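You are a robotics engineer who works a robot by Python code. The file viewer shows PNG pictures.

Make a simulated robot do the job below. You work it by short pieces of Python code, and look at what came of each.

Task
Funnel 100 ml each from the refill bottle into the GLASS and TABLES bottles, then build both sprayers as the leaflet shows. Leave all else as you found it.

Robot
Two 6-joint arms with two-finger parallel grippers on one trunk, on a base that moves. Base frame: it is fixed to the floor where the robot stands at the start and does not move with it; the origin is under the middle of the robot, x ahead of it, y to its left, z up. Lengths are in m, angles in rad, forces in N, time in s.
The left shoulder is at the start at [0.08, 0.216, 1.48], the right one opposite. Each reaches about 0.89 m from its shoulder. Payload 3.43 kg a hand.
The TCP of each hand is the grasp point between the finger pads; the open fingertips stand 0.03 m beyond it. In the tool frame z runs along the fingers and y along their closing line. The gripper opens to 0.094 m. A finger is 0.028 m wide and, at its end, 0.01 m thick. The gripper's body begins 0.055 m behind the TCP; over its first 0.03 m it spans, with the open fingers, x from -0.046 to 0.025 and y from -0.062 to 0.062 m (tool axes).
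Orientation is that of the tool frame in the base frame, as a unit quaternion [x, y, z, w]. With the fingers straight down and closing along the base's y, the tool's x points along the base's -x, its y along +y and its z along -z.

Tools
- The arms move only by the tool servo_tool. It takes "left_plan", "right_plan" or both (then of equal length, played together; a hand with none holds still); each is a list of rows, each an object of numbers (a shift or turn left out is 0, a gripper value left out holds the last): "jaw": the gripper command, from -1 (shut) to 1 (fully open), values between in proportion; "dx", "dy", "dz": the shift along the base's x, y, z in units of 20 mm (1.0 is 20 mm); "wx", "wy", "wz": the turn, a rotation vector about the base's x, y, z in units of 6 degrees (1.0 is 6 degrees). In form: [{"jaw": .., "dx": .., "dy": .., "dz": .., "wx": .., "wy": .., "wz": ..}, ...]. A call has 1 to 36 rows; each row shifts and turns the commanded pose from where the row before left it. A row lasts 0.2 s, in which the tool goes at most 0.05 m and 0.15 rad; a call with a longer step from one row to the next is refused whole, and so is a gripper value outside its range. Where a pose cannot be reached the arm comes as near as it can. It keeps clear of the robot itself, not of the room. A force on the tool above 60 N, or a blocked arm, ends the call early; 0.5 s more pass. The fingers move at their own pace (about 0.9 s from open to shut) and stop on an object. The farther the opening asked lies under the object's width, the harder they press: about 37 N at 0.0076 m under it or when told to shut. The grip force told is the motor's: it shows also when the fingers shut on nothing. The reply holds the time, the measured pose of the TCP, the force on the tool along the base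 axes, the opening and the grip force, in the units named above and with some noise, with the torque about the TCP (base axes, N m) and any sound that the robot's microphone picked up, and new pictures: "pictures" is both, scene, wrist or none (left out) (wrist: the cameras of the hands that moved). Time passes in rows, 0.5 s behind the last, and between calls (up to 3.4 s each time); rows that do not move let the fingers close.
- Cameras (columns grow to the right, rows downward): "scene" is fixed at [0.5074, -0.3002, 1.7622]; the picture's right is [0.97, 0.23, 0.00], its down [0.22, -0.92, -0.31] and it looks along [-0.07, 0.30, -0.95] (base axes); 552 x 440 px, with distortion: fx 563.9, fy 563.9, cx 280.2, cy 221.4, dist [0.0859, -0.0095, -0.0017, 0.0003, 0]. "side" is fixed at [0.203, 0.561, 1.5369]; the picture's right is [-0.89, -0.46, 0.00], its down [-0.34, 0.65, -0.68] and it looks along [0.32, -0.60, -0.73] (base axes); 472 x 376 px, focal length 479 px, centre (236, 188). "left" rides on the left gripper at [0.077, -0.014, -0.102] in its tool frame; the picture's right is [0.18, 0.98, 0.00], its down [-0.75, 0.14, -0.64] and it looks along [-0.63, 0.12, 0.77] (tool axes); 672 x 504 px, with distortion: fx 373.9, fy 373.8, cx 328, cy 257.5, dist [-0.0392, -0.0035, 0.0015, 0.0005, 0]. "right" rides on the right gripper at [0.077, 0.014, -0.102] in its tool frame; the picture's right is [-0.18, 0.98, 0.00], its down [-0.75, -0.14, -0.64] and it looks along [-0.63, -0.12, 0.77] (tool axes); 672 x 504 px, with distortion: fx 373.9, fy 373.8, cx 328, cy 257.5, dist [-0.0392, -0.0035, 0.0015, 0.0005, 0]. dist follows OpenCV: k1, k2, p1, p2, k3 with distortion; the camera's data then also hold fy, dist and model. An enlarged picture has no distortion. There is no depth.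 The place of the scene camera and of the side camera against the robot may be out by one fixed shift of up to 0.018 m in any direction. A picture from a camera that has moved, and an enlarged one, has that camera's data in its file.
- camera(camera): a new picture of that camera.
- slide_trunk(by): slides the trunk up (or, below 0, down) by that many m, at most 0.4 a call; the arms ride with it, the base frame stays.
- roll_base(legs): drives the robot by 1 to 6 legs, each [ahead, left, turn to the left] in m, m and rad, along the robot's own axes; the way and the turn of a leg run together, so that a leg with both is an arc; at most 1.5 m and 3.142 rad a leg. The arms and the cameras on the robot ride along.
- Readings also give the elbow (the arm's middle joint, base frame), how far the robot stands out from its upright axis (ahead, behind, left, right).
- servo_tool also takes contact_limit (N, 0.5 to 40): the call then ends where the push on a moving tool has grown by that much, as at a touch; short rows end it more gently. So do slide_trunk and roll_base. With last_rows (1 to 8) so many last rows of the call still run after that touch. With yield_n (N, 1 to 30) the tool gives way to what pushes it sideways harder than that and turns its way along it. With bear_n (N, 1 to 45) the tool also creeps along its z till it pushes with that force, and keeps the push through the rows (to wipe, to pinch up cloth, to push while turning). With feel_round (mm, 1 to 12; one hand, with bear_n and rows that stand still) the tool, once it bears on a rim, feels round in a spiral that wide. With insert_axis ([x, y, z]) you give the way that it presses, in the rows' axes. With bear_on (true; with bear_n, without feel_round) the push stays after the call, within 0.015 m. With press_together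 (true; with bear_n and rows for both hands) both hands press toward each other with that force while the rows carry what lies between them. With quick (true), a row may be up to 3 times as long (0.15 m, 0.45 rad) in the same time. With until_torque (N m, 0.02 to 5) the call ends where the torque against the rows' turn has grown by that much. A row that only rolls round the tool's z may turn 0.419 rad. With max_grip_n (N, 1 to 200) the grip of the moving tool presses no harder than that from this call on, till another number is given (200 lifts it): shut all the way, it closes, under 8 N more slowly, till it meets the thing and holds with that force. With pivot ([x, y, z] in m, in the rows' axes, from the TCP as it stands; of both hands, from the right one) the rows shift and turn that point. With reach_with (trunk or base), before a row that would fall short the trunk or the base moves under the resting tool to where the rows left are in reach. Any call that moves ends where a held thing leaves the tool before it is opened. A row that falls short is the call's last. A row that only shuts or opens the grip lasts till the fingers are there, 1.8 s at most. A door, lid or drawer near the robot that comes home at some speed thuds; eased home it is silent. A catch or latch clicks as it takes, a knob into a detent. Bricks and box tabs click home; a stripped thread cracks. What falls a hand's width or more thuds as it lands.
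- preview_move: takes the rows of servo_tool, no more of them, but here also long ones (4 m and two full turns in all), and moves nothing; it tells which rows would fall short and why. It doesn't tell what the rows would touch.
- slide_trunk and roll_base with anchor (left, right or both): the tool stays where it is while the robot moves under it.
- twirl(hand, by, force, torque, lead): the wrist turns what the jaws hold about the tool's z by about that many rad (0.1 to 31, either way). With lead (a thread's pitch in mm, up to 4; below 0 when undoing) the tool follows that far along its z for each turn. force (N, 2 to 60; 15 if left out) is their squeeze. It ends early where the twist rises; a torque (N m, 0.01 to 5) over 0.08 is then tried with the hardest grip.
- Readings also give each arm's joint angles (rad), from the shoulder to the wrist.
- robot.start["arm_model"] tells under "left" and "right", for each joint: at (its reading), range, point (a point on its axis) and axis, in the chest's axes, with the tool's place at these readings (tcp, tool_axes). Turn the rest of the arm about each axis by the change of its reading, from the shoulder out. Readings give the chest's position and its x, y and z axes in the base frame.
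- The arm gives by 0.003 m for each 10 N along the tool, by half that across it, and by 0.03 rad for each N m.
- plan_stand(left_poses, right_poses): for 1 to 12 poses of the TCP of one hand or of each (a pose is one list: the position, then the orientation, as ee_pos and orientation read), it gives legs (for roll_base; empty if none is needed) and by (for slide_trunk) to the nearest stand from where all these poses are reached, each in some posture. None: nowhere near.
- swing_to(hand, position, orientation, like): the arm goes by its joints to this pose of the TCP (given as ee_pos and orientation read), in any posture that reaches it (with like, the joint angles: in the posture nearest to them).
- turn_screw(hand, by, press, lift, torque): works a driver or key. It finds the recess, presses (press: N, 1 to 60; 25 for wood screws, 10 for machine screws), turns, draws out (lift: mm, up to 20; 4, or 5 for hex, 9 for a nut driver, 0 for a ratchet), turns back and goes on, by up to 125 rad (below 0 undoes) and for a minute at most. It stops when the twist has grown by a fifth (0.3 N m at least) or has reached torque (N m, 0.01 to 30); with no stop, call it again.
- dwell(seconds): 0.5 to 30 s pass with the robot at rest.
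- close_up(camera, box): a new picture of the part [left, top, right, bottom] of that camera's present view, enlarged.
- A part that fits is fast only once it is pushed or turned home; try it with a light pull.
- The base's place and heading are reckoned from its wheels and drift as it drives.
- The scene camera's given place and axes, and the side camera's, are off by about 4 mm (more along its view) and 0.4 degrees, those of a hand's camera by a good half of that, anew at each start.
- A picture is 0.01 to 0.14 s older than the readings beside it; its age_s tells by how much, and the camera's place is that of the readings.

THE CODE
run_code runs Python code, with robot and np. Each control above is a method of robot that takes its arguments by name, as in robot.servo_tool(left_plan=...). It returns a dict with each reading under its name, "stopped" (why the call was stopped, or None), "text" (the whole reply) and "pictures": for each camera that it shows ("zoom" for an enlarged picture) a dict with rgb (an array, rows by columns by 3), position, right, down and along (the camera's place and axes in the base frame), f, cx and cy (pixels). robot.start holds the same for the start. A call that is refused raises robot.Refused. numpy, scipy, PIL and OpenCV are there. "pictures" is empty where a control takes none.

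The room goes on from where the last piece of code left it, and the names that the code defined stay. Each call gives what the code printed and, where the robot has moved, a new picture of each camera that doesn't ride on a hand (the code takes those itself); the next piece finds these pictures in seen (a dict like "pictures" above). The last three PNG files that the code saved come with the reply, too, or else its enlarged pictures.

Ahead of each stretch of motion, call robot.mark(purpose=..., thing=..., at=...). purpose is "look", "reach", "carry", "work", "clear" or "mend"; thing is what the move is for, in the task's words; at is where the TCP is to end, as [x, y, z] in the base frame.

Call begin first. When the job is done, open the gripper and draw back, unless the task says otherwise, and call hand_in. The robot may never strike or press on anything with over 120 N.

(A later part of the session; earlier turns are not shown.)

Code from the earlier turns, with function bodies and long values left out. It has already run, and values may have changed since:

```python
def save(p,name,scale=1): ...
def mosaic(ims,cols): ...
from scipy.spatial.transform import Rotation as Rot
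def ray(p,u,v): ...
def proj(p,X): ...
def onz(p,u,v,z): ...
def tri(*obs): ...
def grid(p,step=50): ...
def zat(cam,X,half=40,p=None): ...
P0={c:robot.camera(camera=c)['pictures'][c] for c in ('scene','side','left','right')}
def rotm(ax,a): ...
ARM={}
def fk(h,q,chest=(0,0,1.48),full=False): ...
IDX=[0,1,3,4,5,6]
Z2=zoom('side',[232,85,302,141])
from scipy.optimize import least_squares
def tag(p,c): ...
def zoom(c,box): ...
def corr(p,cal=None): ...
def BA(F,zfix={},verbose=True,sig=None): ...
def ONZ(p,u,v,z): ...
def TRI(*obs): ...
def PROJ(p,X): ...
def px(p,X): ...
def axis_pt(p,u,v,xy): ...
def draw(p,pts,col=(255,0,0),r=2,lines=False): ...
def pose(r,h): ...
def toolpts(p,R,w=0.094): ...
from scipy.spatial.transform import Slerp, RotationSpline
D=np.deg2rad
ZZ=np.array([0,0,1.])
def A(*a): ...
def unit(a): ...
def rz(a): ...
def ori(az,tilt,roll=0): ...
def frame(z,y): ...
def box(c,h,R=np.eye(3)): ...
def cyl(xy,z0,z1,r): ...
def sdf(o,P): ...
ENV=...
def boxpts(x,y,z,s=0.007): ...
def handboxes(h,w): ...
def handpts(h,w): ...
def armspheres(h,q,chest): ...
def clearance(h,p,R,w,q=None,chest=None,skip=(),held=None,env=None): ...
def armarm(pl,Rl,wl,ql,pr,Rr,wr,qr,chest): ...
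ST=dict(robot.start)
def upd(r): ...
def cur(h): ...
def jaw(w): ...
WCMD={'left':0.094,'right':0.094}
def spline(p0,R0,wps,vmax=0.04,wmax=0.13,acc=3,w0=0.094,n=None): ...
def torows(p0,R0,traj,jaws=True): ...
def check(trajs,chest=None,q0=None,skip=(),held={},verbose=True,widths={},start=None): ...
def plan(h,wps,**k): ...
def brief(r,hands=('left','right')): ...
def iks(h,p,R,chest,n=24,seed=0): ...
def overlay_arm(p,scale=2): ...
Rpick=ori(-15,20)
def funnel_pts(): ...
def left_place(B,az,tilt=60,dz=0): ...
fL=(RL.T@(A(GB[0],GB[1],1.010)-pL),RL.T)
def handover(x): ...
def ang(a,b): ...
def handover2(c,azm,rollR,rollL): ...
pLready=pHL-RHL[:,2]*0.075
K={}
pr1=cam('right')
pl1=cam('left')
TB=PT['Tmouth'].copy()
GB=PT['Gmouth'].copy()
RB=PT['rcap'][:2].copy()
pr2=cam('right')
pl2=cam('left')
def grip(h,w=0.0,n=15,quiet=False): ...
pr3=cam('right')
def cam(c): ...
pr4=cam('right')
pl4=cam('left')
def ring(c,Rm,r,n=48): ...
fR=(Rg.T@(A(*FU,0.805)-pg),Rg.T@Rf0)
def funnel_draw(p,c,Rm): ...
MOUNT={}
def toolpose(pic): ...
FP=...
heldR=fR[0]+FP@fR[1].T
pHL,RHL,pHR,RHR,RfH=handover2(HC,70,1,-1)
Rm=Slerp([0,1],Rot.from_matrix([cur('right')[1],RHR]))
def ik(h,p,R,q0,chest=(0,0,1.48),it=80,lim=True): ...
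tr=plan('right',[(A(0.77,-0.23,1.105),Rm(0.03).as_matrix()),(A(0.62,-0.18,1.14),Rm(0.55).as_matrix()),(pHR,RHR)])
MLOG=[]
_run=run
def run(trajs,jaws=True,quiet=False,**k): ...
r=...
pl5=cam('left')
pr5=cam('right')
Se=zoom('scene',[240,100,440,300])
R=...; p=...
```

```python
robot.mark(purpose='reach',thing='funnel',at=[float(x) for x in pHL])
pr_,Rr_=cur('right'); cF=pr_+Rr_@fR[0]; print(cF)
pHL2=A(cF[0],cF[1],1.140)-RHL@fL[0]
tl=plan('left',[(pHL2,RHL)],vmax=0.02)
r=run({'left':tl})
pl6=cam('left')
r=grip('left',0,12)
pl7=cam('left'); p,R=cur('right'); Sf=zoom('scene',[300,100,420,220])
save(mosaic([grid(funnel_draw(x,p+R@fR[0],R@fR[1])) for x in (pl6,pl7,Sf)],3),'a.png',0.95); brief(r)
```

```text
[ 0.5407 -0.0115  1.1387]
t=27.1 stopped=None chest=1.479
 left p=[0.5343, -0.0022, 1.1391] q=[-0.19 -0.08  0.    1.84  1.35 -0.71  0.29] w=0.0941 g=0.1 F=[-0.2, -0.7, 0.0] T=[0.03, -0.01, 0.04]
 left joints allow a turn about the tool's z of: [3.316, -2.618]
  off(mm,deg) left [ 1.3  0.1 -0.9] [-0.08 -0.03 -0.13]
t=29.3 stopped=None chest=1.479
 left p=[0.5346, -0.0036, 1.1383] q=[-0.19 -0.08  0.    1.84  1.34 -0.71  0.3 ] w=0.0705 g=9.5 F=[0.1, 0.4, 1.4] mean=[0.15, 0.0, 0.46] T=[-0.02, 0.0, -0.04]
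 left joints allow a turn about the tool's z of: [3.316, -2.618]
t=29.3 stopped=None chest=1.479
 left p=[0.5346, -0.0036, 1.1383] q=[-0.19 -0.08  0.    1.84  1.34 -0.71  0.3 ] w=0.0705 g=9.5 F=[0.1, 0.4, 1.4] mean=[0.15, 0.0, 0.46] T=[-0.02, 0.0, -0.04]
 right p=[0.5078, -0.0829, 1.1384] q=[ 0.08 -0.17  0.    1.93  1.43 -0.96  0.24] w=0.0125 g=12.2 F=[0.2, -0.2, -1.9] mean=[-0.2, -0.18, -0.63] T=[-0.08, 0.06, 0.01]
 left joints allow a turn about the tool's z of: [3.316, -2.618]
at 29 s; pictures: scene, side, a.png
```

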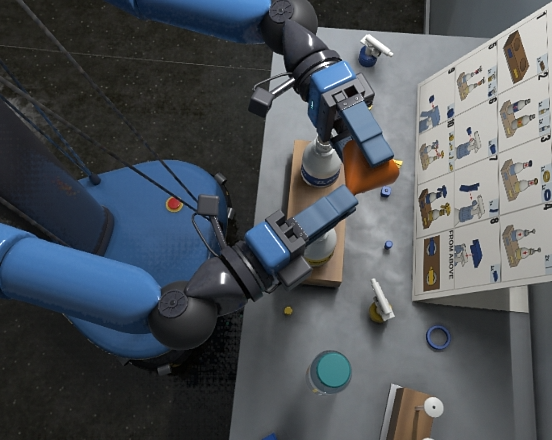

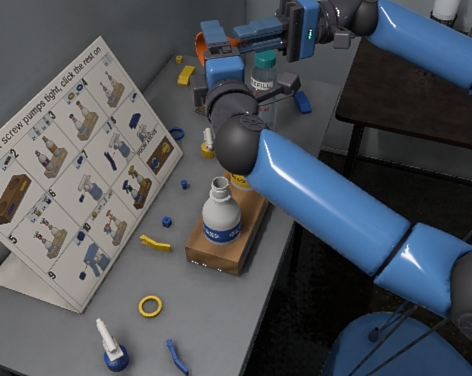

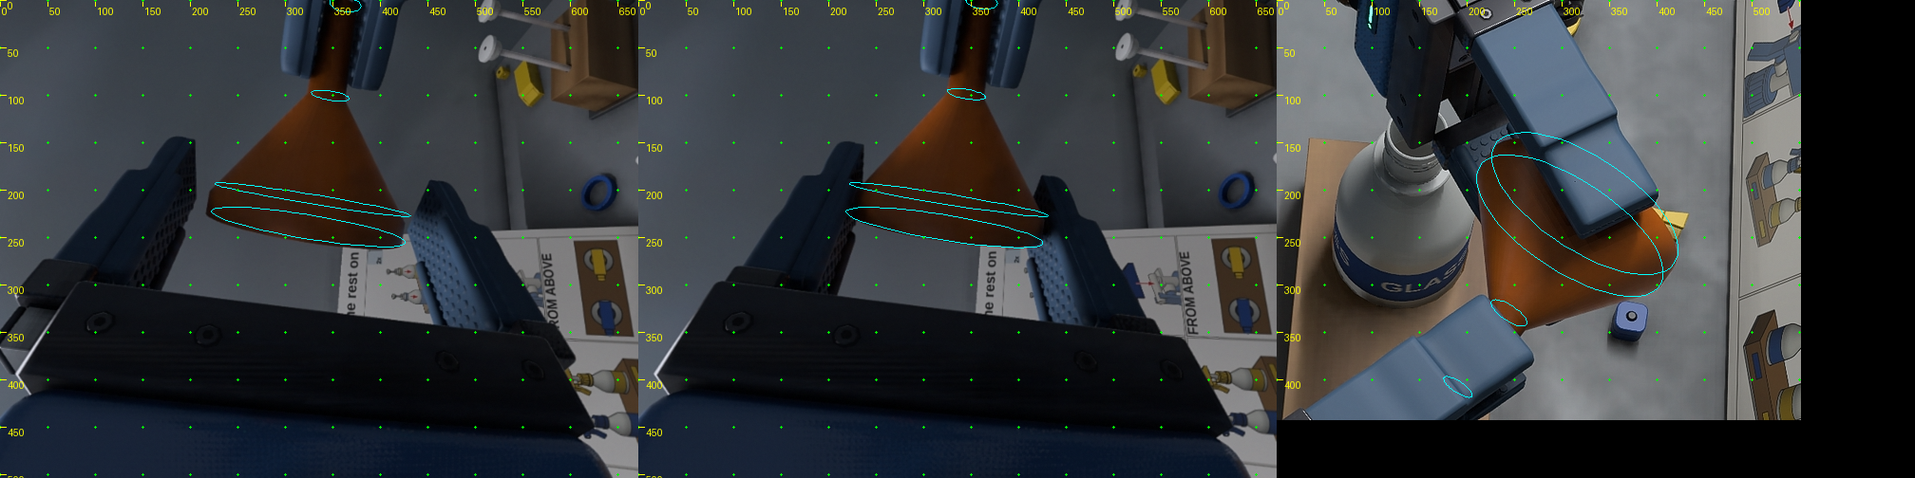

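```python
pl_,Rl_=cur('left'); pr_,Rr_=cur('right')
Rfun=Rr_@fR[1]; fL=(Rl_.T@(pr_+Rr_@fR[0]-pl_),Rl_.T@Rfun); fL[0][1]=0; print(fL)
HANDOVER=dict(pl=pl_,Rl=Rl_,pr=pr_,Rr=Rr_)
ZG=0.92; LIPR=0.018; ZLIP=1.0
BP=np.array([[r_*np.cos(a),r_*np.sin(a),z] for z,r_ in [(z,0.029) for z in np.linspace(0.8,0.968,13)]+[(0.98,0.021),(0.99,0.02),(1.0,0.02)] for a in np.linspace(0,2*np.pi,16,endpoint=False)])
def pour_pose(B,daz,gaz,th,back=0.012,zl=1.040,zg=ZG,roll=0):
    "bottle tilted by th toward azimuth daz; gripper azimuth gaz when upright"
    d=A(np.cos(D(daz)),np.sin(D(daz)),0); T=rotm(np.cross(ZZ,d),D(th))
    lip=A(B[0],B[1],zl)-d*back
    return lip-T@(d*LIPR+ZZ*(ZLIP-zg)),T@ori(gaz,90,roll)
def funnel_env(B): return {'fun':cyl(B,1.005,1.0165,0.037),'fun2':cyl(B,0.99,1.005,0.03)}
Rg0=ori(0,90); heldB=(BP-A(0,0,ZG))@Rg0
for ch in (1.48,):
  for g0 in (0,15):
    for q in iks('right',A(*RB,ZG),ori(g0,90),(0,0,ch)): print('pick',g0,q.round(2),clearance('right',A(*RB,ZG),ori(g0,90),0.094,q,(0,0,ch),skip=('refill','rcap'))[:2])
  for nm,B,daz in (('G',GB,75),('T',TB,90)):
    E=dict(ENV); E.update(funnel_env(B))
    for th in (70,87):
        p,R=pour_pose(B,daz,daz-90,th)
        for q in iks('right',p,R,(0,0,ch)): print(nm,th,p,q.round(2),clearance('right',p,R,0.058,q,(0,0,ch),skip=('refill','rcap'),held=heldB,env=E)[:4],fk('right',q,(0,0,ch),True)[2][3])
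```

```text
(array([0.0005, 0.    , 0.0102]), array([[-0.4712, -0.1209, -0.8737],
       [-0.2547,  0.967 ,  0.0036],
       [ 0.8444,  0.2242, -0.4865]]))
pick 0 [ 0.12 -0.04  0.    1.06 -0.23  0.56  0.2 ] [(0.012, 'table', 'cam'), (0.0516, 'ypiston', 'cam')]
pick 15 [ 0.3   0.01  0.    1.    2.27 -0.77 -2.43] [(0.012, 'table', 'cam'), (0.0593, 'ypump', 'finger')]
pick 15 [ 0.3   0.01  0.    1.   -0.87  0.77  0.71] [(0.012, 'table', 'cam'), (0.0593, 'ypump', 'finger')]
G 70 [0.4518 0.0005 1.0296] [-1.   -0.07  0.    1.48 -1.62 -1.26  0.52] [(0.0026, 'fun', 'held'), (0.016, 'fun2', 'held'), (0.0278, 'Tneck', 'held'), (0.0423, 'Tfl', 'held')] [ 0.0867 -0.2049  1.1162]
G 70 [0.4518 0.0005 1.0296] [-1.   -0.07  0.    1.48  1.52  1.26 -2.63] [(0.0026, 'fun', 'held'), (0.016, 'fun2', 'held'), (0.0278, 'Tneck', 'held'), (0.0423, 'Tfl', 'held')] [ 0.0866 -0.205   1.1162]
G 87 [0.4519 0.0009 1.0538] [-1.   -0.08  0.    1.57 -1.6  -1.26  0.14] [(0.0126, 'fun', 'held'), (0.026, 'fun2', 'held'), (0.0444, 'Tneck', 'finger'), (0.06, 'Gneck', 'held')] [ 0.0837 -0.2094  1.116 ]
G 87 [0.4519 0.0009 1.0538] [-1.   -0.08  0.    1.57  1.54  1.26 -3.  ] [(0.0126, 'fun', 'held'), (0.026, 'fun2', 'held'), (0.0444, 'Tneck', 'finger'), (0.06, 'Gneck', 'held')] [ 0.0837 -0.2095  1.116 ]
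T 70 [ 0.4957 -0.1427  1.0296] [-0.33 -0.33  0.    1.71  1.08  0.38 -2.27] [(0.0026, 'fun', 'held'), (0.016, 'fun2', 'held'), (0.0498, 'Tneck', 'held'), (0.063, 'Tfl', 'finger')] [ 0.0023 -0.2423  1.1253]
T 70 [ 0.4957 -0.1427  1.0296] [-0.33 -0.33  0.    1.71 -2.07 -0.38  0.88] [(0.0026, 'fun', 'held'), (0.016, 'fun2', 'held'), (0.0498, 'Tneck', 'held'), (0.063, 'Tfl', 'finger')] [ 0.0023 -0.2423  1.1253]
T 87 [ 0.4957 -0.1422  1.0538] [-0.33 -0.35  0.    1.8  -1.89 -0.35  0.39] [(0.0126, 'fun', 'held'), (0.026, 'fun2', 'held'), (0.0598, 'Tneck', 'held'), (0.0804, 'Tfl', 'held')] [-0.0034 -0.2445  1.1267]
T 87 [ 0.4957 -0.1422  1.0538] [-0.33 -0.35  0.    1.8   1.26  0.35 -2.75] [(0.0126, 'fun', 'held'), (0.026, 'fun2', 'held'), (0.0598, 'Tneck', 'held'), (0.0804, 'Tfl', 'held')] [-0.0034 -0.2445  1.1267]
at 29 s; pictures: none, as the robot has not moved
```

```python
ZG=0.89; ch=1.48
for roll in (180,):
  Rg0=ori(0,90,roll); heldB=(BP-A(0,0,ZG))@Rg0
  for g0 in (25,35,45):
    for q in iks('right',A(*RB,ZG),ori(g0,90,roll),(0,0,ch)): print('pick',roll,g0,q.round(2),clearance('right',A(*RB,ZG),ori(g0,90,roll),0.094,q,(0,0,ch),skip=('refill','rcap'))[:2])
  for nm,B,daz,gaz in (('G',GB,125,60),('G',GB,130,60),('T',TB,105,40),('T',TB,110,40)):
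    E=dict(ENV); E.update(funnel_env(B))
    for th in (0,40,70,87):
        p,R=pour_pose(B,daz,gaz,th,zg=ZG,roll=roll,zl=1.042 if th>60 else (1.12 if th>0 else 1.18),back=0.012 if th>60 else 0.04)
        for q in iks('right',p,R,(0,0,ch)):
            if q[5]<0: print(nm,daz,gaz,th,p,q.round(2),clearance('right',p,R,0.058,q,(0,0,ch),skip=('refill','rcap','fun2'),held=heldB,env=E)[:3])
```

```text
pick 180 25 [ 0.39  0.19  0.    0.63  2.13 -1.05  0.68] [(0.0398, 'bshroud', 'motor'), (0.044, 'table', 'motor')]
pick 180 25 [ 0.39  0.19  0.    0.64 -1.01  1.05 -2.46] [(0.0398, 'bshroud', 'motor'), (0.044, 'table', 'motor')]
pick 180 35 [ 0.45  0.39  0.    0.3   1.98 -1.26  0.63] [(0.0291, 'bshroud', 'motor'), (0.044, 'table', 'motor')]
pick 180 35 [ 0.45  0.38  0.    0.31 -1.17  1.26 -2.51] [(0.0291, 'bshroud', 'motor'), (0.044, 'table', 'motor')]
G 125 60 0 [0.5092 0.0431 1.07  ] [-0.24 -0.05  0.    1.59  1.6  -0.8   1.53] [(-0.003, 'fun', 'held'), (0.0164, 'Gneck', 'held'), (0.031, 'Gfl', 'held')]
G 125 60 40 [ 0.5473 -0.0114  1.0473] [-0.12 -0.    0.    1.64  1.15 -0.89  1.25] [(0.034, 'Tneck', 'motor'), (0.0431, 'Tfl', 'held'), (0.0438, 'fun', 'finger')]
G 125 60 70 [ 0.5456 -0.0089  1.0213] [-0.23 -0.05  0.    1.69  0.81 -0.72  1.05] [(0.0045, 'fun', 'held'), (0.0122, 'Tneck', 'body'), (0.0365, 'Tfl', 'finger')]
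G 125 60 87 [ 0.5463 -0.01    1.0542] [-0.29 -0.07  0.    1.83  0.49 -0.71  1.1 ] [(0.0144, 'fun', 'held'), (0.0482, 'Tneck', 'finger'), (0.0617, 'Gneck', 'held')]
G 130 60 0 [0.5132 0.0462 1.07  ] [-0.25 -0.03  0.    1.57  1.6  -0.8   1.53] [(-0.003, 'fun', 'held'), (0.0163, 'Gneck', 'held'), (0.031, 'Gfl', 'held')]
G 130 60 40 [ 0.5559 -0.0048  1.0473] [-0.13  0.03  0.    1.57  1.25 -0.88  1.14] [(0.0309, 'Tneck', 'motor'), (0.0454, 'fun', 'finger'), (0.0536, 'Tfl', 'held')]
G 130 60 70 [ 0.554  -0.0025  1.0213] [-0.2  -0.02  0.    1.61  1.02 -0.7   0.82] [(0.0045, 'fun', 'held'), (0.0064, 'Tneck', 'body'), (0.0309, 'Tfl', 'body')]
G 130 60 87 [ 0.5548 -0.0034  1.0542] [-0.25 -0.04  0.    1.75  0.75 -0.67  0.83] [(0.0144, 'fun', 'held'), (0.0452, 'Tneck', 'body'), (0.0617, 'Gneck', 'held')]
T 105 40 0 [ 0.5107 -0.1054  1.07  ] [ 0.08 -0.22  0.    1.75  1.61 -0.78  1.52] [(-0.003, 'fun', 'held'), (0.0161, 'Tneck', 'held'), (0.0309, 'Tfl', 'held')]
T 105 40 40 [ 0.5279 -0.1696  1.0473] [ 0.23 -0.17  0.    1.82  1.15 -0.89  1.25] [(0.0438, 'fun', 'finger'), (0.0836, 'Tneck', 'finger'), (0.0957, 'Tfl', 'finger')]
T 105 40 70 [ 0.5271 -0.1668  1.0213] [ 0.1  -0.22  0.    1.86  0.79 -0.7   1.07] [(0.0045, 'fun', 'held'), (0.0516, 'Tneck', 'held'), (0.0726, 'Tfl', 'held')]
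T 105 40 87 [ 0.5275 -0.168   1.0542] [ 0.02 -0.24  0.    1.99  0.44 -0.69  1.15] [(0.0144, 'fun', 'held'), (0.0616, 'Tneck', 'held'), (0.0823, 'Tfl', 'held')]
T 110 40 0 [ 0.5155 -0.1039  1.07  ] [ 0.07 -0.2   0.    1.74  1.61 -0.77  1.52] [(-0.003, 'fun', 'held'), (0.016, 'Tneck', 'held'), (0.0309, 'Tfl', 'held')]
T 110 40 40 [ 0.5383 -0.1664  1.0473] [ 0.22 -0.14  0.    1.76  1.24 -0.88  1.15] [(0.0454, 'fun', 'finger'), (0.0852, 'Tneck', 'finger'), (0.0972, 'Tfl', 'finger')]
T 110 40 70 [ 0.5372 -0.1636  1.0213] [ 0.13 -0.19  0.    1.78  1.01 -0.69  0.84] [(0.0045, 'fun', 'held'), (0.0515, 'Tneck', 'held'), (0.0725, 'Tfl', 'held')]
T 110 40 87 [ 0.5377 -0.1648  1.0542] [ 0.07 -0.21  0.    1.92  0.72 -0.65  0.86] [(0.0144, 'fun', 'held'), (0.0615, 'Tneck', 'held'), (0.0823, 'Tfl', 'held')]
at 29 s; pictures: none, as the robot has not moved
```

```python
heldL=fL[0]+FP@fL[1].T
def left_funnel(B,az,zc):
    R0=ori(az,60); m=R0@fL[1][:,2]; ax=np.cross(m,ZZ); R=Rot.from_rotvec(ax).as_matrix()@R0
    return A(B[0],B[1],zc)-R@fL[0],R
RgB=ori(25,90,180); pgB=A(*RB,ZG); pre=pgB-RgB[:,2]*0.085
WCMD['right']=0.04
pr_,Rr_=cur('right'); sl=Slerp([0,1],Rot.from_matrix([Rr_,RgB]))
tr=plan('right',[(pr_-Rr_[:,2]*0.06,sl(0.03).as_matrix(),0.06),(A(0.45,-0.23,1.04),sl(0.6).as_matrix(),0.094),(pre+ZZ*0.03-RgB[:,2]*0.01,RgB,0.094)])
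pG,RG=left_funnel(GB,-40,1.0115); pl_,Rl_=cur('left'); sl=Slerp([0,1],Rot.from_matrix([Rl_,RG]))
tl=[(pl_,Rl_,0.0)]*2+plan('left',[(A(0.51,0.06,1.125),sl(0.5).as_matrix()),(pG+ZZ*0.055,RG)],n=len(tr)-2)
q,st=check({'left':tl,'right':tr},held={'left':heldL},widths={'left':0.072})
print(min(min(sdf(box(b_[0]+b_[1]@A(*[np.mean(x) for x in b[1:]]),[(x[1]-x[0])/2 for x in b[1:]],b_[1]),a_[0]+heldL@a_[1].T).min() for b in handboxes('right',b_[2])) for a_,b_ in zip(tl,tr)))
```

```text
rows 16 {'left': {'err': 0.0, 'dq': 0.11, 'marg': 0.44, 'err_i': 15, 'dq_i': 11, 'j': (3, 15)}, 'right': {'err': 0.0, 'dq': 0.12, 'marg': 0.57, 'err_i': 15, 'dq_i': 13, 'j': (3, 2)}} armarm (0.042, 'leftfinger', 'rightfinger', 0)
  near: [('l', 'Gneck', 0.016, 'held', 15), ('r', 'refill', 0.0392, 'finger', 12), ('l', 'Gfl', 0.0405, 'held', 15), ('r', 'rcap', 0.0413, 'finger', 11), ('l', 'Gsh', 0.0565, 'held', 15), ('l', 'Gbody', 0.0735, 'held', 15), ('r', 'table', 0.074, 'motor', 15)]
  q: {'left': array([-0.02, -0.28,  0.  ,  2.13,  0.7 , -1.02, -0.79]), 'right': array([ 0.66, -0.08,  0.  ,  1.12,  1.83, -1.17,  0.98])}
0.015510310185773028
at 29 s; pictures: none, as the robot has not moved
```

```python
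robot.mark(purpose='carry',thing='funnel',at=[float(x) for x in pG])
r=grip('right',0.04,200,quiet=True); print(r['right_width'],r['left_width'],r['left_gripper_force'])
r=run({'left':tl,'right':tr})
pl8=cam('left'); pr8=cam('right'); p,R=toolpose(pl8)
x=draw(funnel_draw(pl8,p+R@fL[0],R@fL[1]),ring(GB,np.eye(3),0.0133),lines=True)
Dc=zoom('side',[160,110,280,206]); y=draw(funnel_draw(Dc,p+R@fL[0],R@fL[1]),ring(GB,np.eye(3),0.0133),lines=True)
save(mosaic([grid(x),grid(y),grid(pr8)],3),'a.png',0.97)
```

```text
0.0399 0.0711 13.3
t=34.7 stopped=None chest=1.479
 left p=[0.4692, 0.0976, 1.0731] q=[-0.01 -0.28  0.    2.13  0.7  -1.03 -0.79] w=0.0711 g=13.7 F=[-0.3, 0.0, 0.5] T=[0.0, 0.0, -0.01]
 right p=[0.4752, -0.2906, 0.9206] q=[ 0.66 -0.08  0.    1.1   1.84 -1.16  0.97] w=0.0937 g=0.2 F=[-0.2, 0.2, 0.8] T=[-0.01, -0.02, 0.04]
 left joints allow a turn about the tool's z of: [2.094, -3.665]
 right joints allow a turn about the tool's z of: [1.92, -3.84]
  off(mm,deg) left [-0.1  1.4  1.2] [-0.06  0.11 -0.1 ]
  off(mm,deg) right [ 3.9 -1.8  0.6] [-0.09 -0.35 -0.19]
at 35 s; pictures: scene, side, a.png
```

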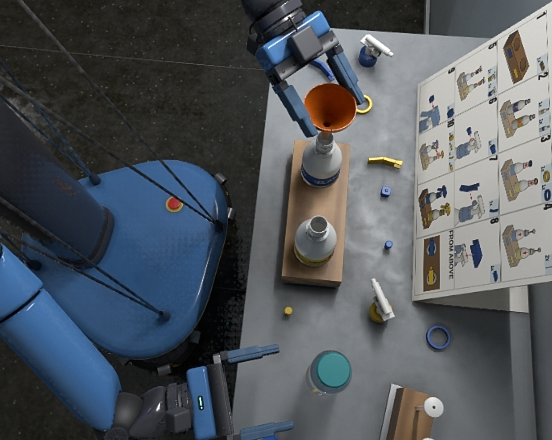

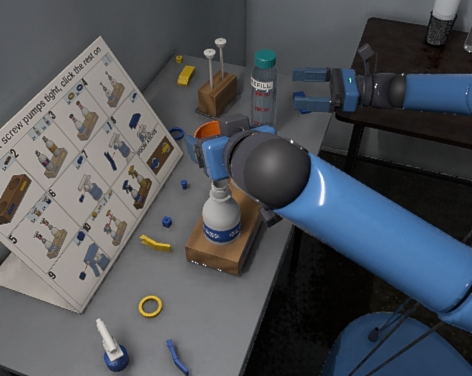

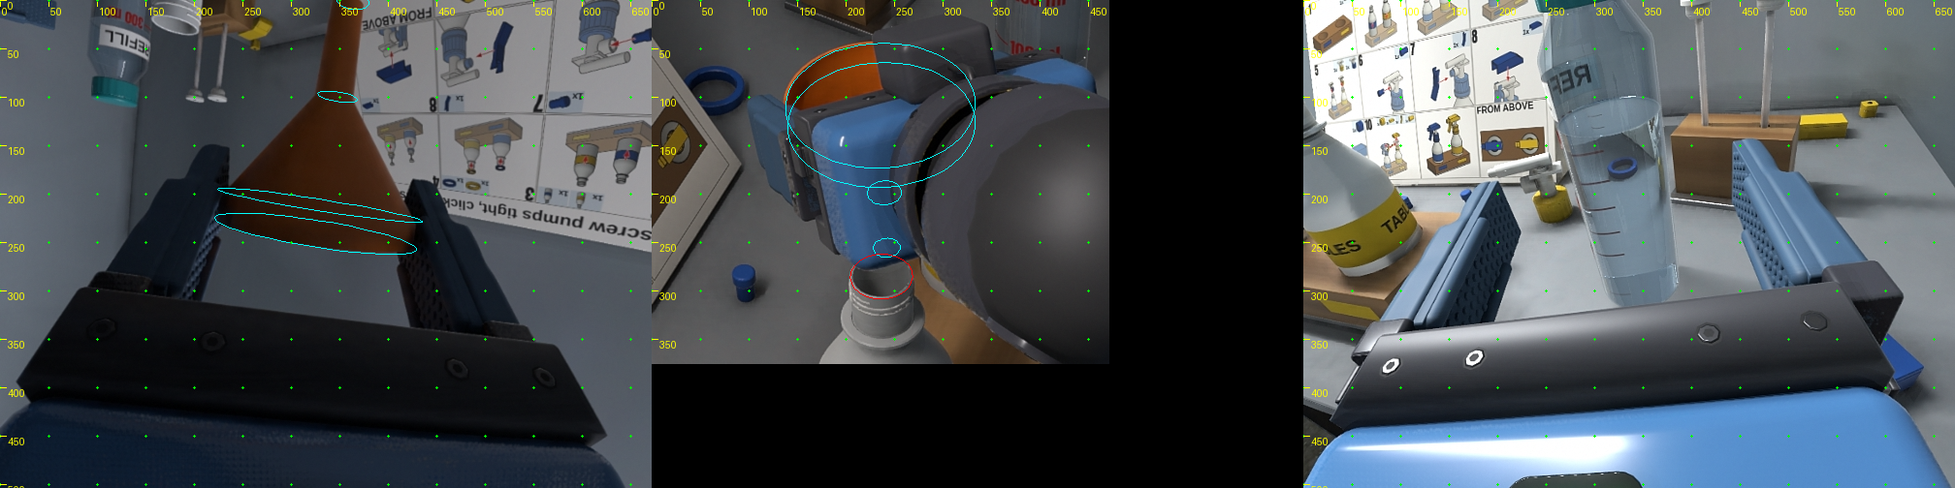

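```python
K['r8_pump']=zoom('right',[180,150,292,234]); K['r8_b1']=zoom('right',[230,0,400,160]); K['r8_b2']=zoom('right',[250,160,420,320])
K['r8_leaf1']=zoom('right',[40,20,200,140]); K['r8_tubes']=zoom('right',[370,0,600,170])
K['l8_leaf1']=zoom('left',[370,0,530,120]); K['l8_leaf2']=zoom('left',[520,0,672,120])
Sg=zoom('scene',[290,80,370,170]); p,R=toolpose(pl8)
y=draw(funnel_draw(Sg,p+R@fL[0],R@fL[1]),ring(GB,np.eye(3),0.0133),lines=True)
save(mosaic([grid(s) for s in (K['r8_pump'],y,K['r8_b1'],K['r8_b2'])],2),'a.png',1.4)
save(mosaic([grid(s) for s in (K['r8_leaf1'],K['r8_tubes'],K['l8_leaf1'],K['l8_leaf2'])],2),'b.png',1.2)
print(toolpose(pr8)[0],cur('right')[0],pre+ZZ*0.03-RgB[:,2]*0.01,toolpose(pl8)[0],pG)
```

```text
[ 0.4742 -0.291   0.9205] [ 0.4752 -0.2906  0.9206] [ 0.4713 -0.2888  0.92  ] [0.4671 0.095  1.0724] [0.4693 0.0962 1.0169]
at 35 s; pictures: a.png, b.png
```

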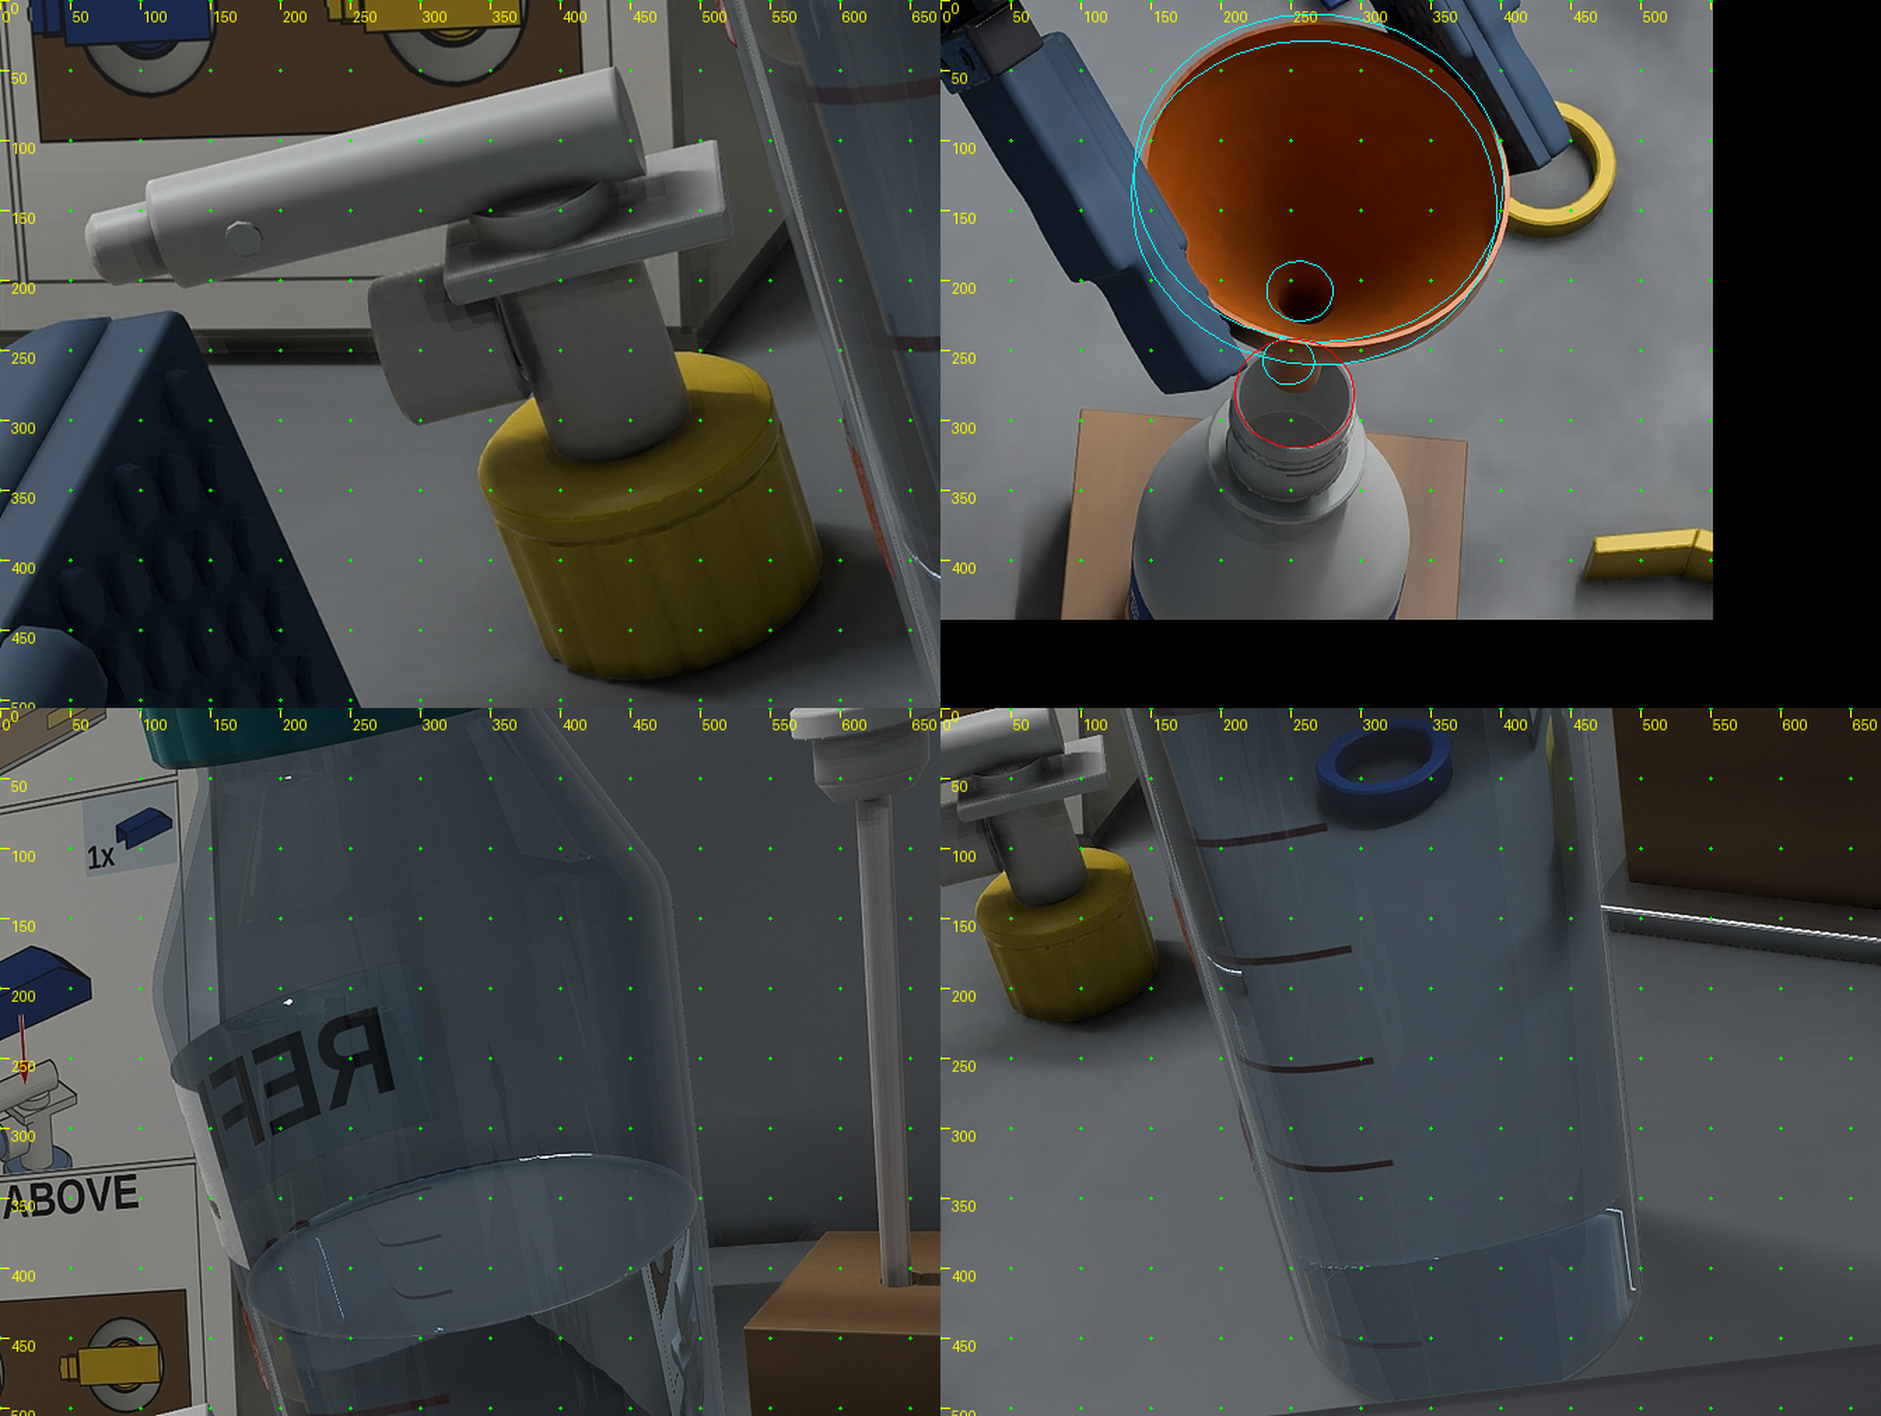

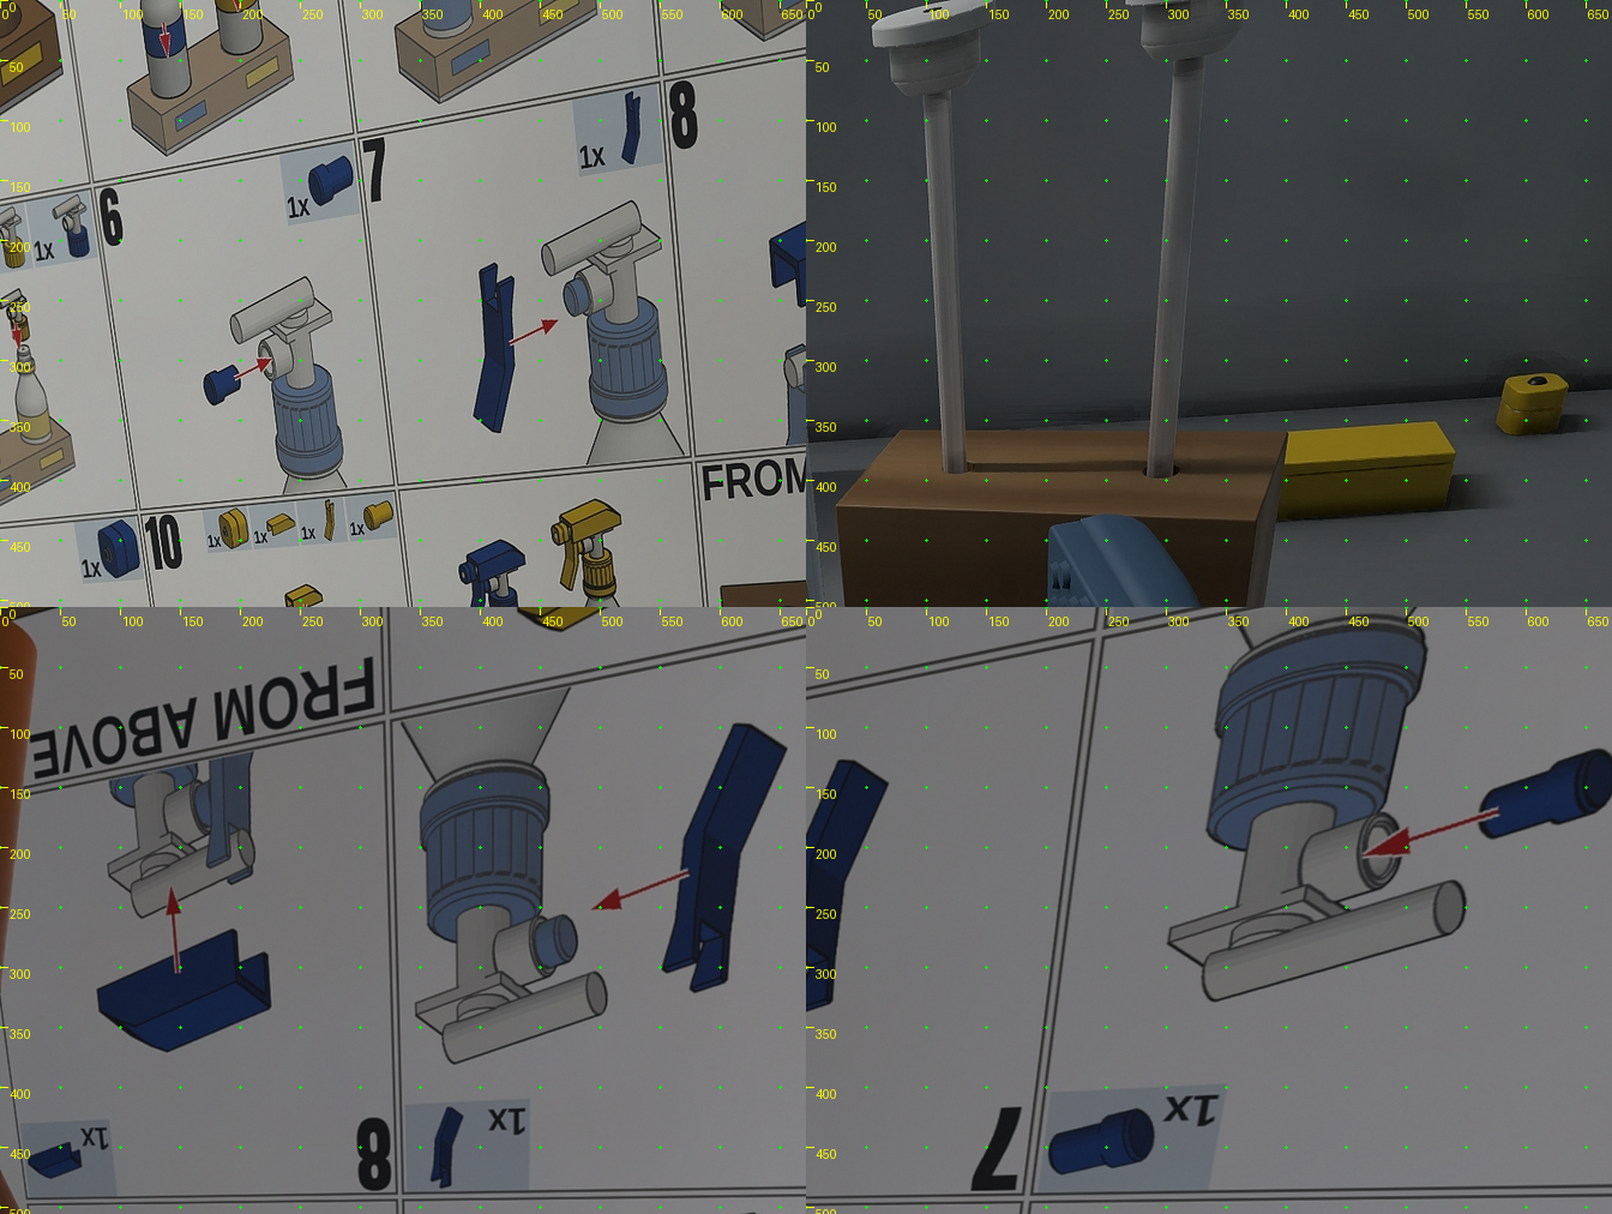

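```python
b1,b2=K['r8_b1'],K['r8_b2']
def prof(p,pts,xy,s=1,off=(0,0)): return [tuple(np.round(axis_pt(p,(u-off[0])/s,(v-off[1])/s,xy),4)) for u,v in pts]
print('left',prof(b1,[(198,790),(154,985),(165,1040),(270,1400)],RB,1.4,(0,708)))
print('right',prof(b1,[(549,712),(600,775),(655,850),(673,905),(713,1300)],RB,1.4,(0,708)))
print('left',prof(b2,[(1130,730),(1215,1020),(1295,1300)],RB,1.4,(941,708)))
print('right',prof(b2,[(1587,730),(1612,1000),(1638,1280)],RB,1.4,(941,708)))
def oncyl(p,u,v,xy,r,far=False):
    o,d=ray(corr(p),u,v); a=d[:2]@d[:2]; b=(o[:2]-xy)@d[:2]; c=(o[:2]-xy)@(o[:2]-xy)-r*r
    t=(-b+(1 if far else -1)*np.sqrt(b*b-a*c))/a; return o+t*d
print('level near',[oncyl(b1,u/1.4,(v-708)/1.4,RB,0.0275)[2] for u,v in ((300,1332),(400,1335),(500,1322),(600,1290))])
print('level far',[oncyl(b1,u/1.4,(v-708)/1.4,RB,0.0275,True)[2] for u,v in ((340,1205),(450,1170),(560,1155),(650,1162))])
print('ticks',[oncyl(b2,(u-941)/1.4,(v-708)/1.4,RB,0.0287,True)[2].round(4) for u,v in ((1326,828),(1351,949),(1373,1060),(1392,1163),(1420,1344))],oncyl(b1,450/1.4,(1398-708)/1.4,RB,0.0287,True)[2])
print('side ticks',[oncyl(Z2,(u-874)/1.3,v/1.3,RB,0.0287)[2].round(4) for u,v in ((1072,60),(1052,116),(1068,195),(1048,245),(1063,322))])
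```

```text
left [(np.float64(0.9828), np.float64(0.0185)), (np.float64(0.9671), np.float64(0.0285)), (np.float64(0.9617), np.float64(0.029)), (np.float64(0.9196), np.float64(0.0295))]
right [(np.float64(0.9825), np.float64(0.018)), (np.float64(0.9763), np.float64(0.0223)), (np.float64(0.9689), np.float64(0.0269)), (np.float64(0.9635), np.float64(0.0282)), (np.float64(0.9199), np.float64(0.0278))]
left [(np.float64(0.9144), np.float64(0.0288)), (np.float64(0.87), np.float64(0.0292)), (np.float64(0.8141), np.float64(0.0299))]
right [(np.float64(0.9014), np.float64(0.0277)), (np.float64(0.8592), np.float64(0.027)), (np.float64(0.8022), np.float64(0.026))]
level near [np.float64(0.9318072055197636), np.float64(0.9323271208125542), np.float64(0.9321189513856922), np.float64(0.9321053848011872)]
level far [np.float64(0.9329535814727489), np.float64(0.9326601785891877), np.float64(0.9324989156668712), np.float64(0.9323869774146747)]
ticks [np.float64(0.8788), np.float64(0.857), np.float64(0.8348), np.float64(0.8122), np.float64(0.7673)] 0.9009438266750438
side ticks [np.float64(0.9243), np.float64(0.9028), np.float64(0.8829), np.float64(0.8618), np.float64(0.8414)]
at 35 s; pictures: none, as the robot has not moved
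```

```python
robot.mark(purpose='carry',thing='funnel',at=[float(x) for x in pG])
pl_,Rl_=cur('left')
tl=plan('left',[(pl_+A(0.0003,0.0003,-0.0545),Rl_)],vmax=0.012)
pgB=A(RB[0]-0.0004,RB[1]+0.0008,ZG)
tr=plan('right',[(pgB-RgB[:,2]*0.05+ZZ*0.004,RgB),(pgB,RgB)],n=len(tl))
q,st=check({'left':tl,'right':tr},held={'left':heldL},widths={'left':0.072},skip=('Gneck','Gfl'))
r=run({'left':tl,'right':tr})
pl9=cam('left'); pr9=cam('right')
Sg=zoom('scene',[285,95,365,185]); Dc=zoom('side',[170,130,270,210])
save(mosaic([grid(x) for x in (pl9,pr9,Sg,Dc)],2),'a.png',1.2)
```

```text
rows 7 {'left': {'err': 0.0, 'dq': 0.03, 'marg': 0.45, 'err_i': 6, 'dq_i': 2, 'j': (3, 0)}, 'right': {'err': 0.0, 'dq': 0.1, 'marg': 0.41, 'err_i': 6, 'dq_i': 2, 'j': (3, 6)}} armarm (0.2658, 'leftfinger', 'rightfinger', 6)
  near: [('l', 'Gsh', 0.0031, 'held', 6), ('r', 'refill', 0.0163, 'finger', 4), ('l', 'Gbody', 0.0201, 'held', 6), ('r', 'bshroud', 0.0405, 'motor', 6), ('r', 'table', 0.044, 'motor', 6), ('r', 'ypump', 0.0506, 'finger', 6), ('r', 'rcap', 0.0649, 'finger', 0)]
  q: {'left': array([-0.01, -0.29,  0.  ,  1.97,  0.79, -0.91, -0.94]), 'right': array([ 0.39,  0.18,  0.  ,  0.66,  2.12, -1.04,  0.69])}
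t=36.4 stopped=None chest=1.479
 left p=[0.4696, 0.0976, 1.0225] q=[-0.01 -0.29  0.    1.97  0.78 -0.9  -0.94] w=0.0711 g=13.4 F=[-0.3, 1.1, 2.4] T=[0.01, -0.01, 0.01]
 right p=[0.5548, -0.2465, 0.8896] q=[ 0.39  0.18  0.    0.66  2.12 -1.04  0.69] w=0.0937 g=0.1 F=[-0.6, -0.2, -0.1] T=[-0.02, 0.02, 0.03]
 left joints allow a turn about the tool's z of: [1.92, -3.84]
 right joints allow a turn about the tool's z of: [2.269, -3.665]
  off(mm,deg) left [ 0.1 -0.3  3.9] [-0.09 -0.13 -0.16]
  off(mm,deg) right [-2.2  1.3 -0.4] [0.42 0.34 0.34]
at 36 s; pictures: scene, side, a.png
```

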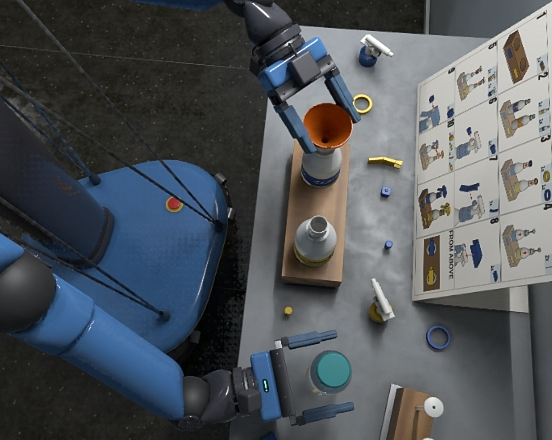

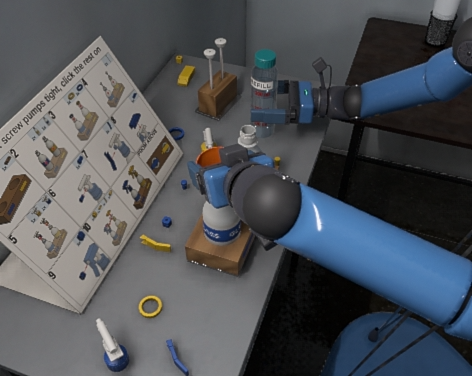

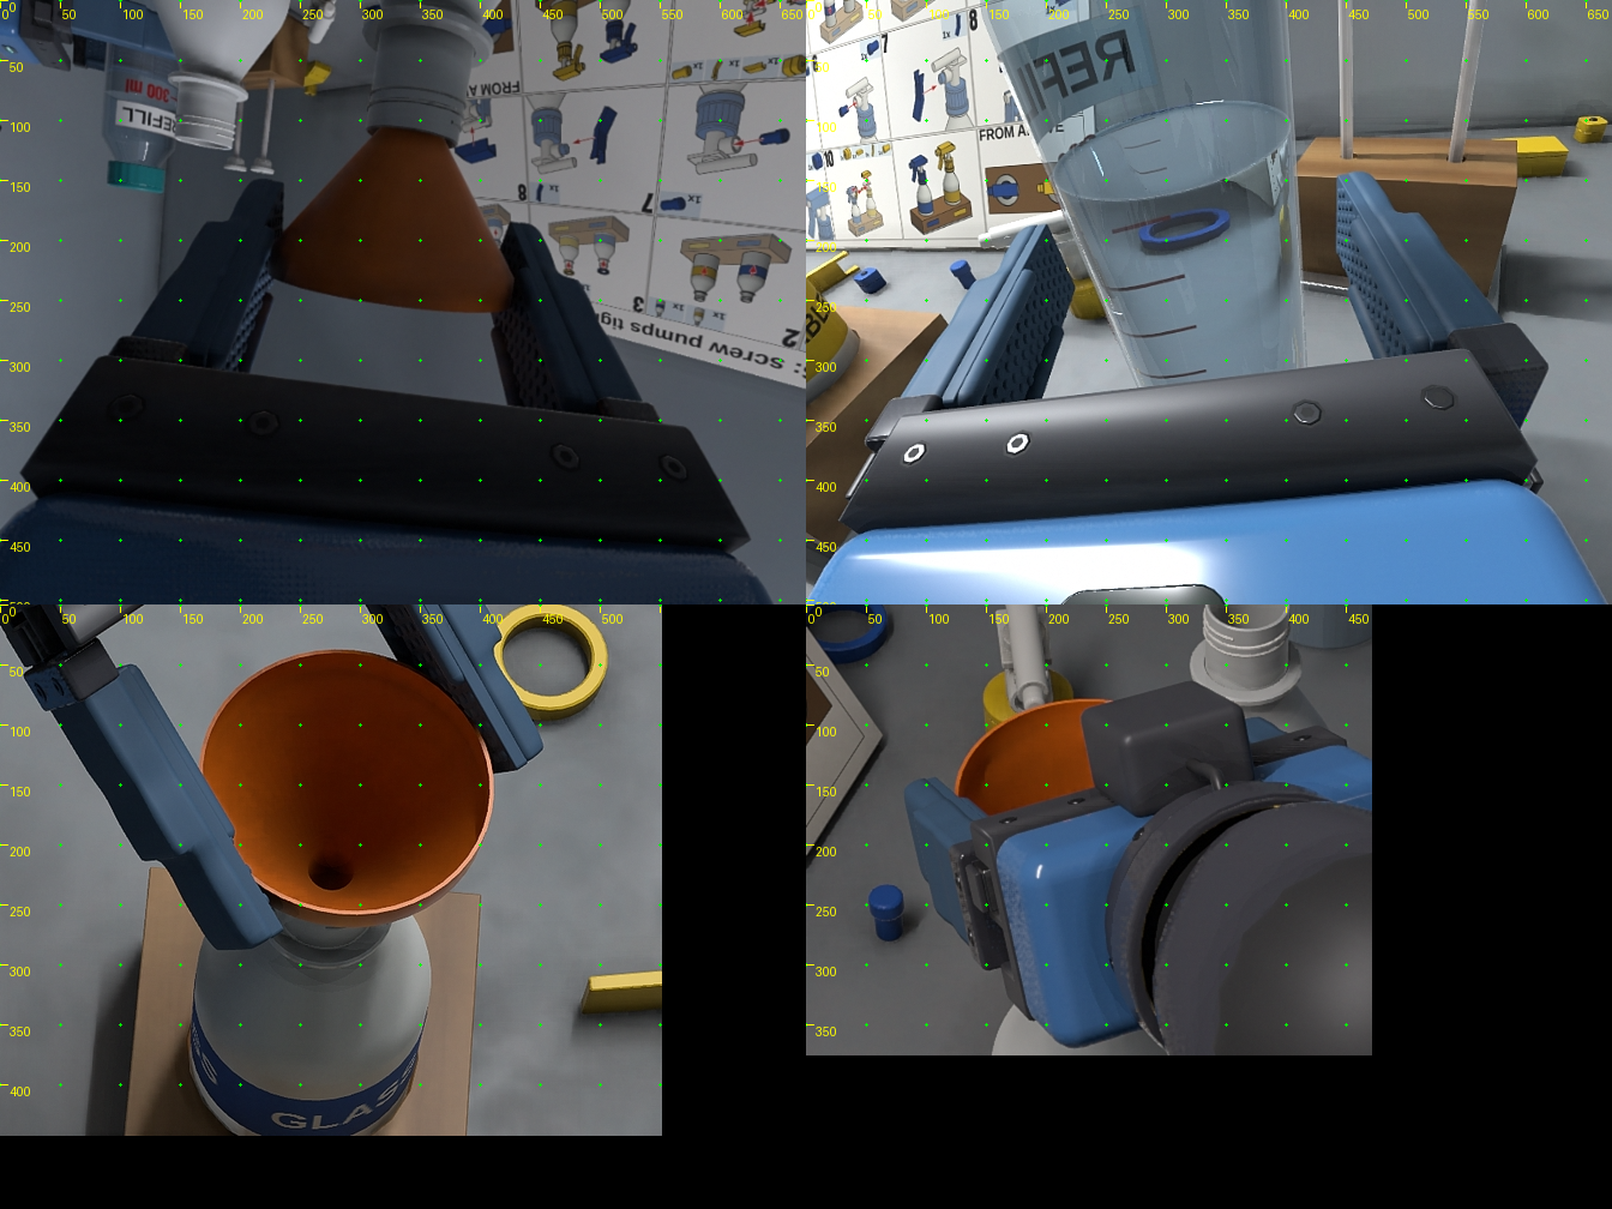

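```python
def to_tool(pic,X):
    p,R=toolpose(pic); return (np.array(X)-p)@R
def fit_axis(pic,edges,r,xy0):
    f=lambda xy:[axis_pt(pic,u,v,xy)[1]-r for u,v in edges]
    s=least_squares(f,xy0,x_scale=0.001); return s.x,s.fun
zb=zoom('right',[140,0,440,330]); save(grid(zb),'a.png',1.8)
print(to_tool(pr9,A(*RB,ZG)), toolpose(pr9)[0])
x=draw(draw(pr9,ring(A(*RB,0.9323),np.eye(3),0.0277),lines=True),ring(A(*RB,0.87),np.eye(3),0.0286),lines=True); save(x,'b.png',2)
```

```text
[0.0002 0.003  0.0024] [ 0.5539 -0.247   0.8898]
at 36 s; pictures: a.png, b.png
```

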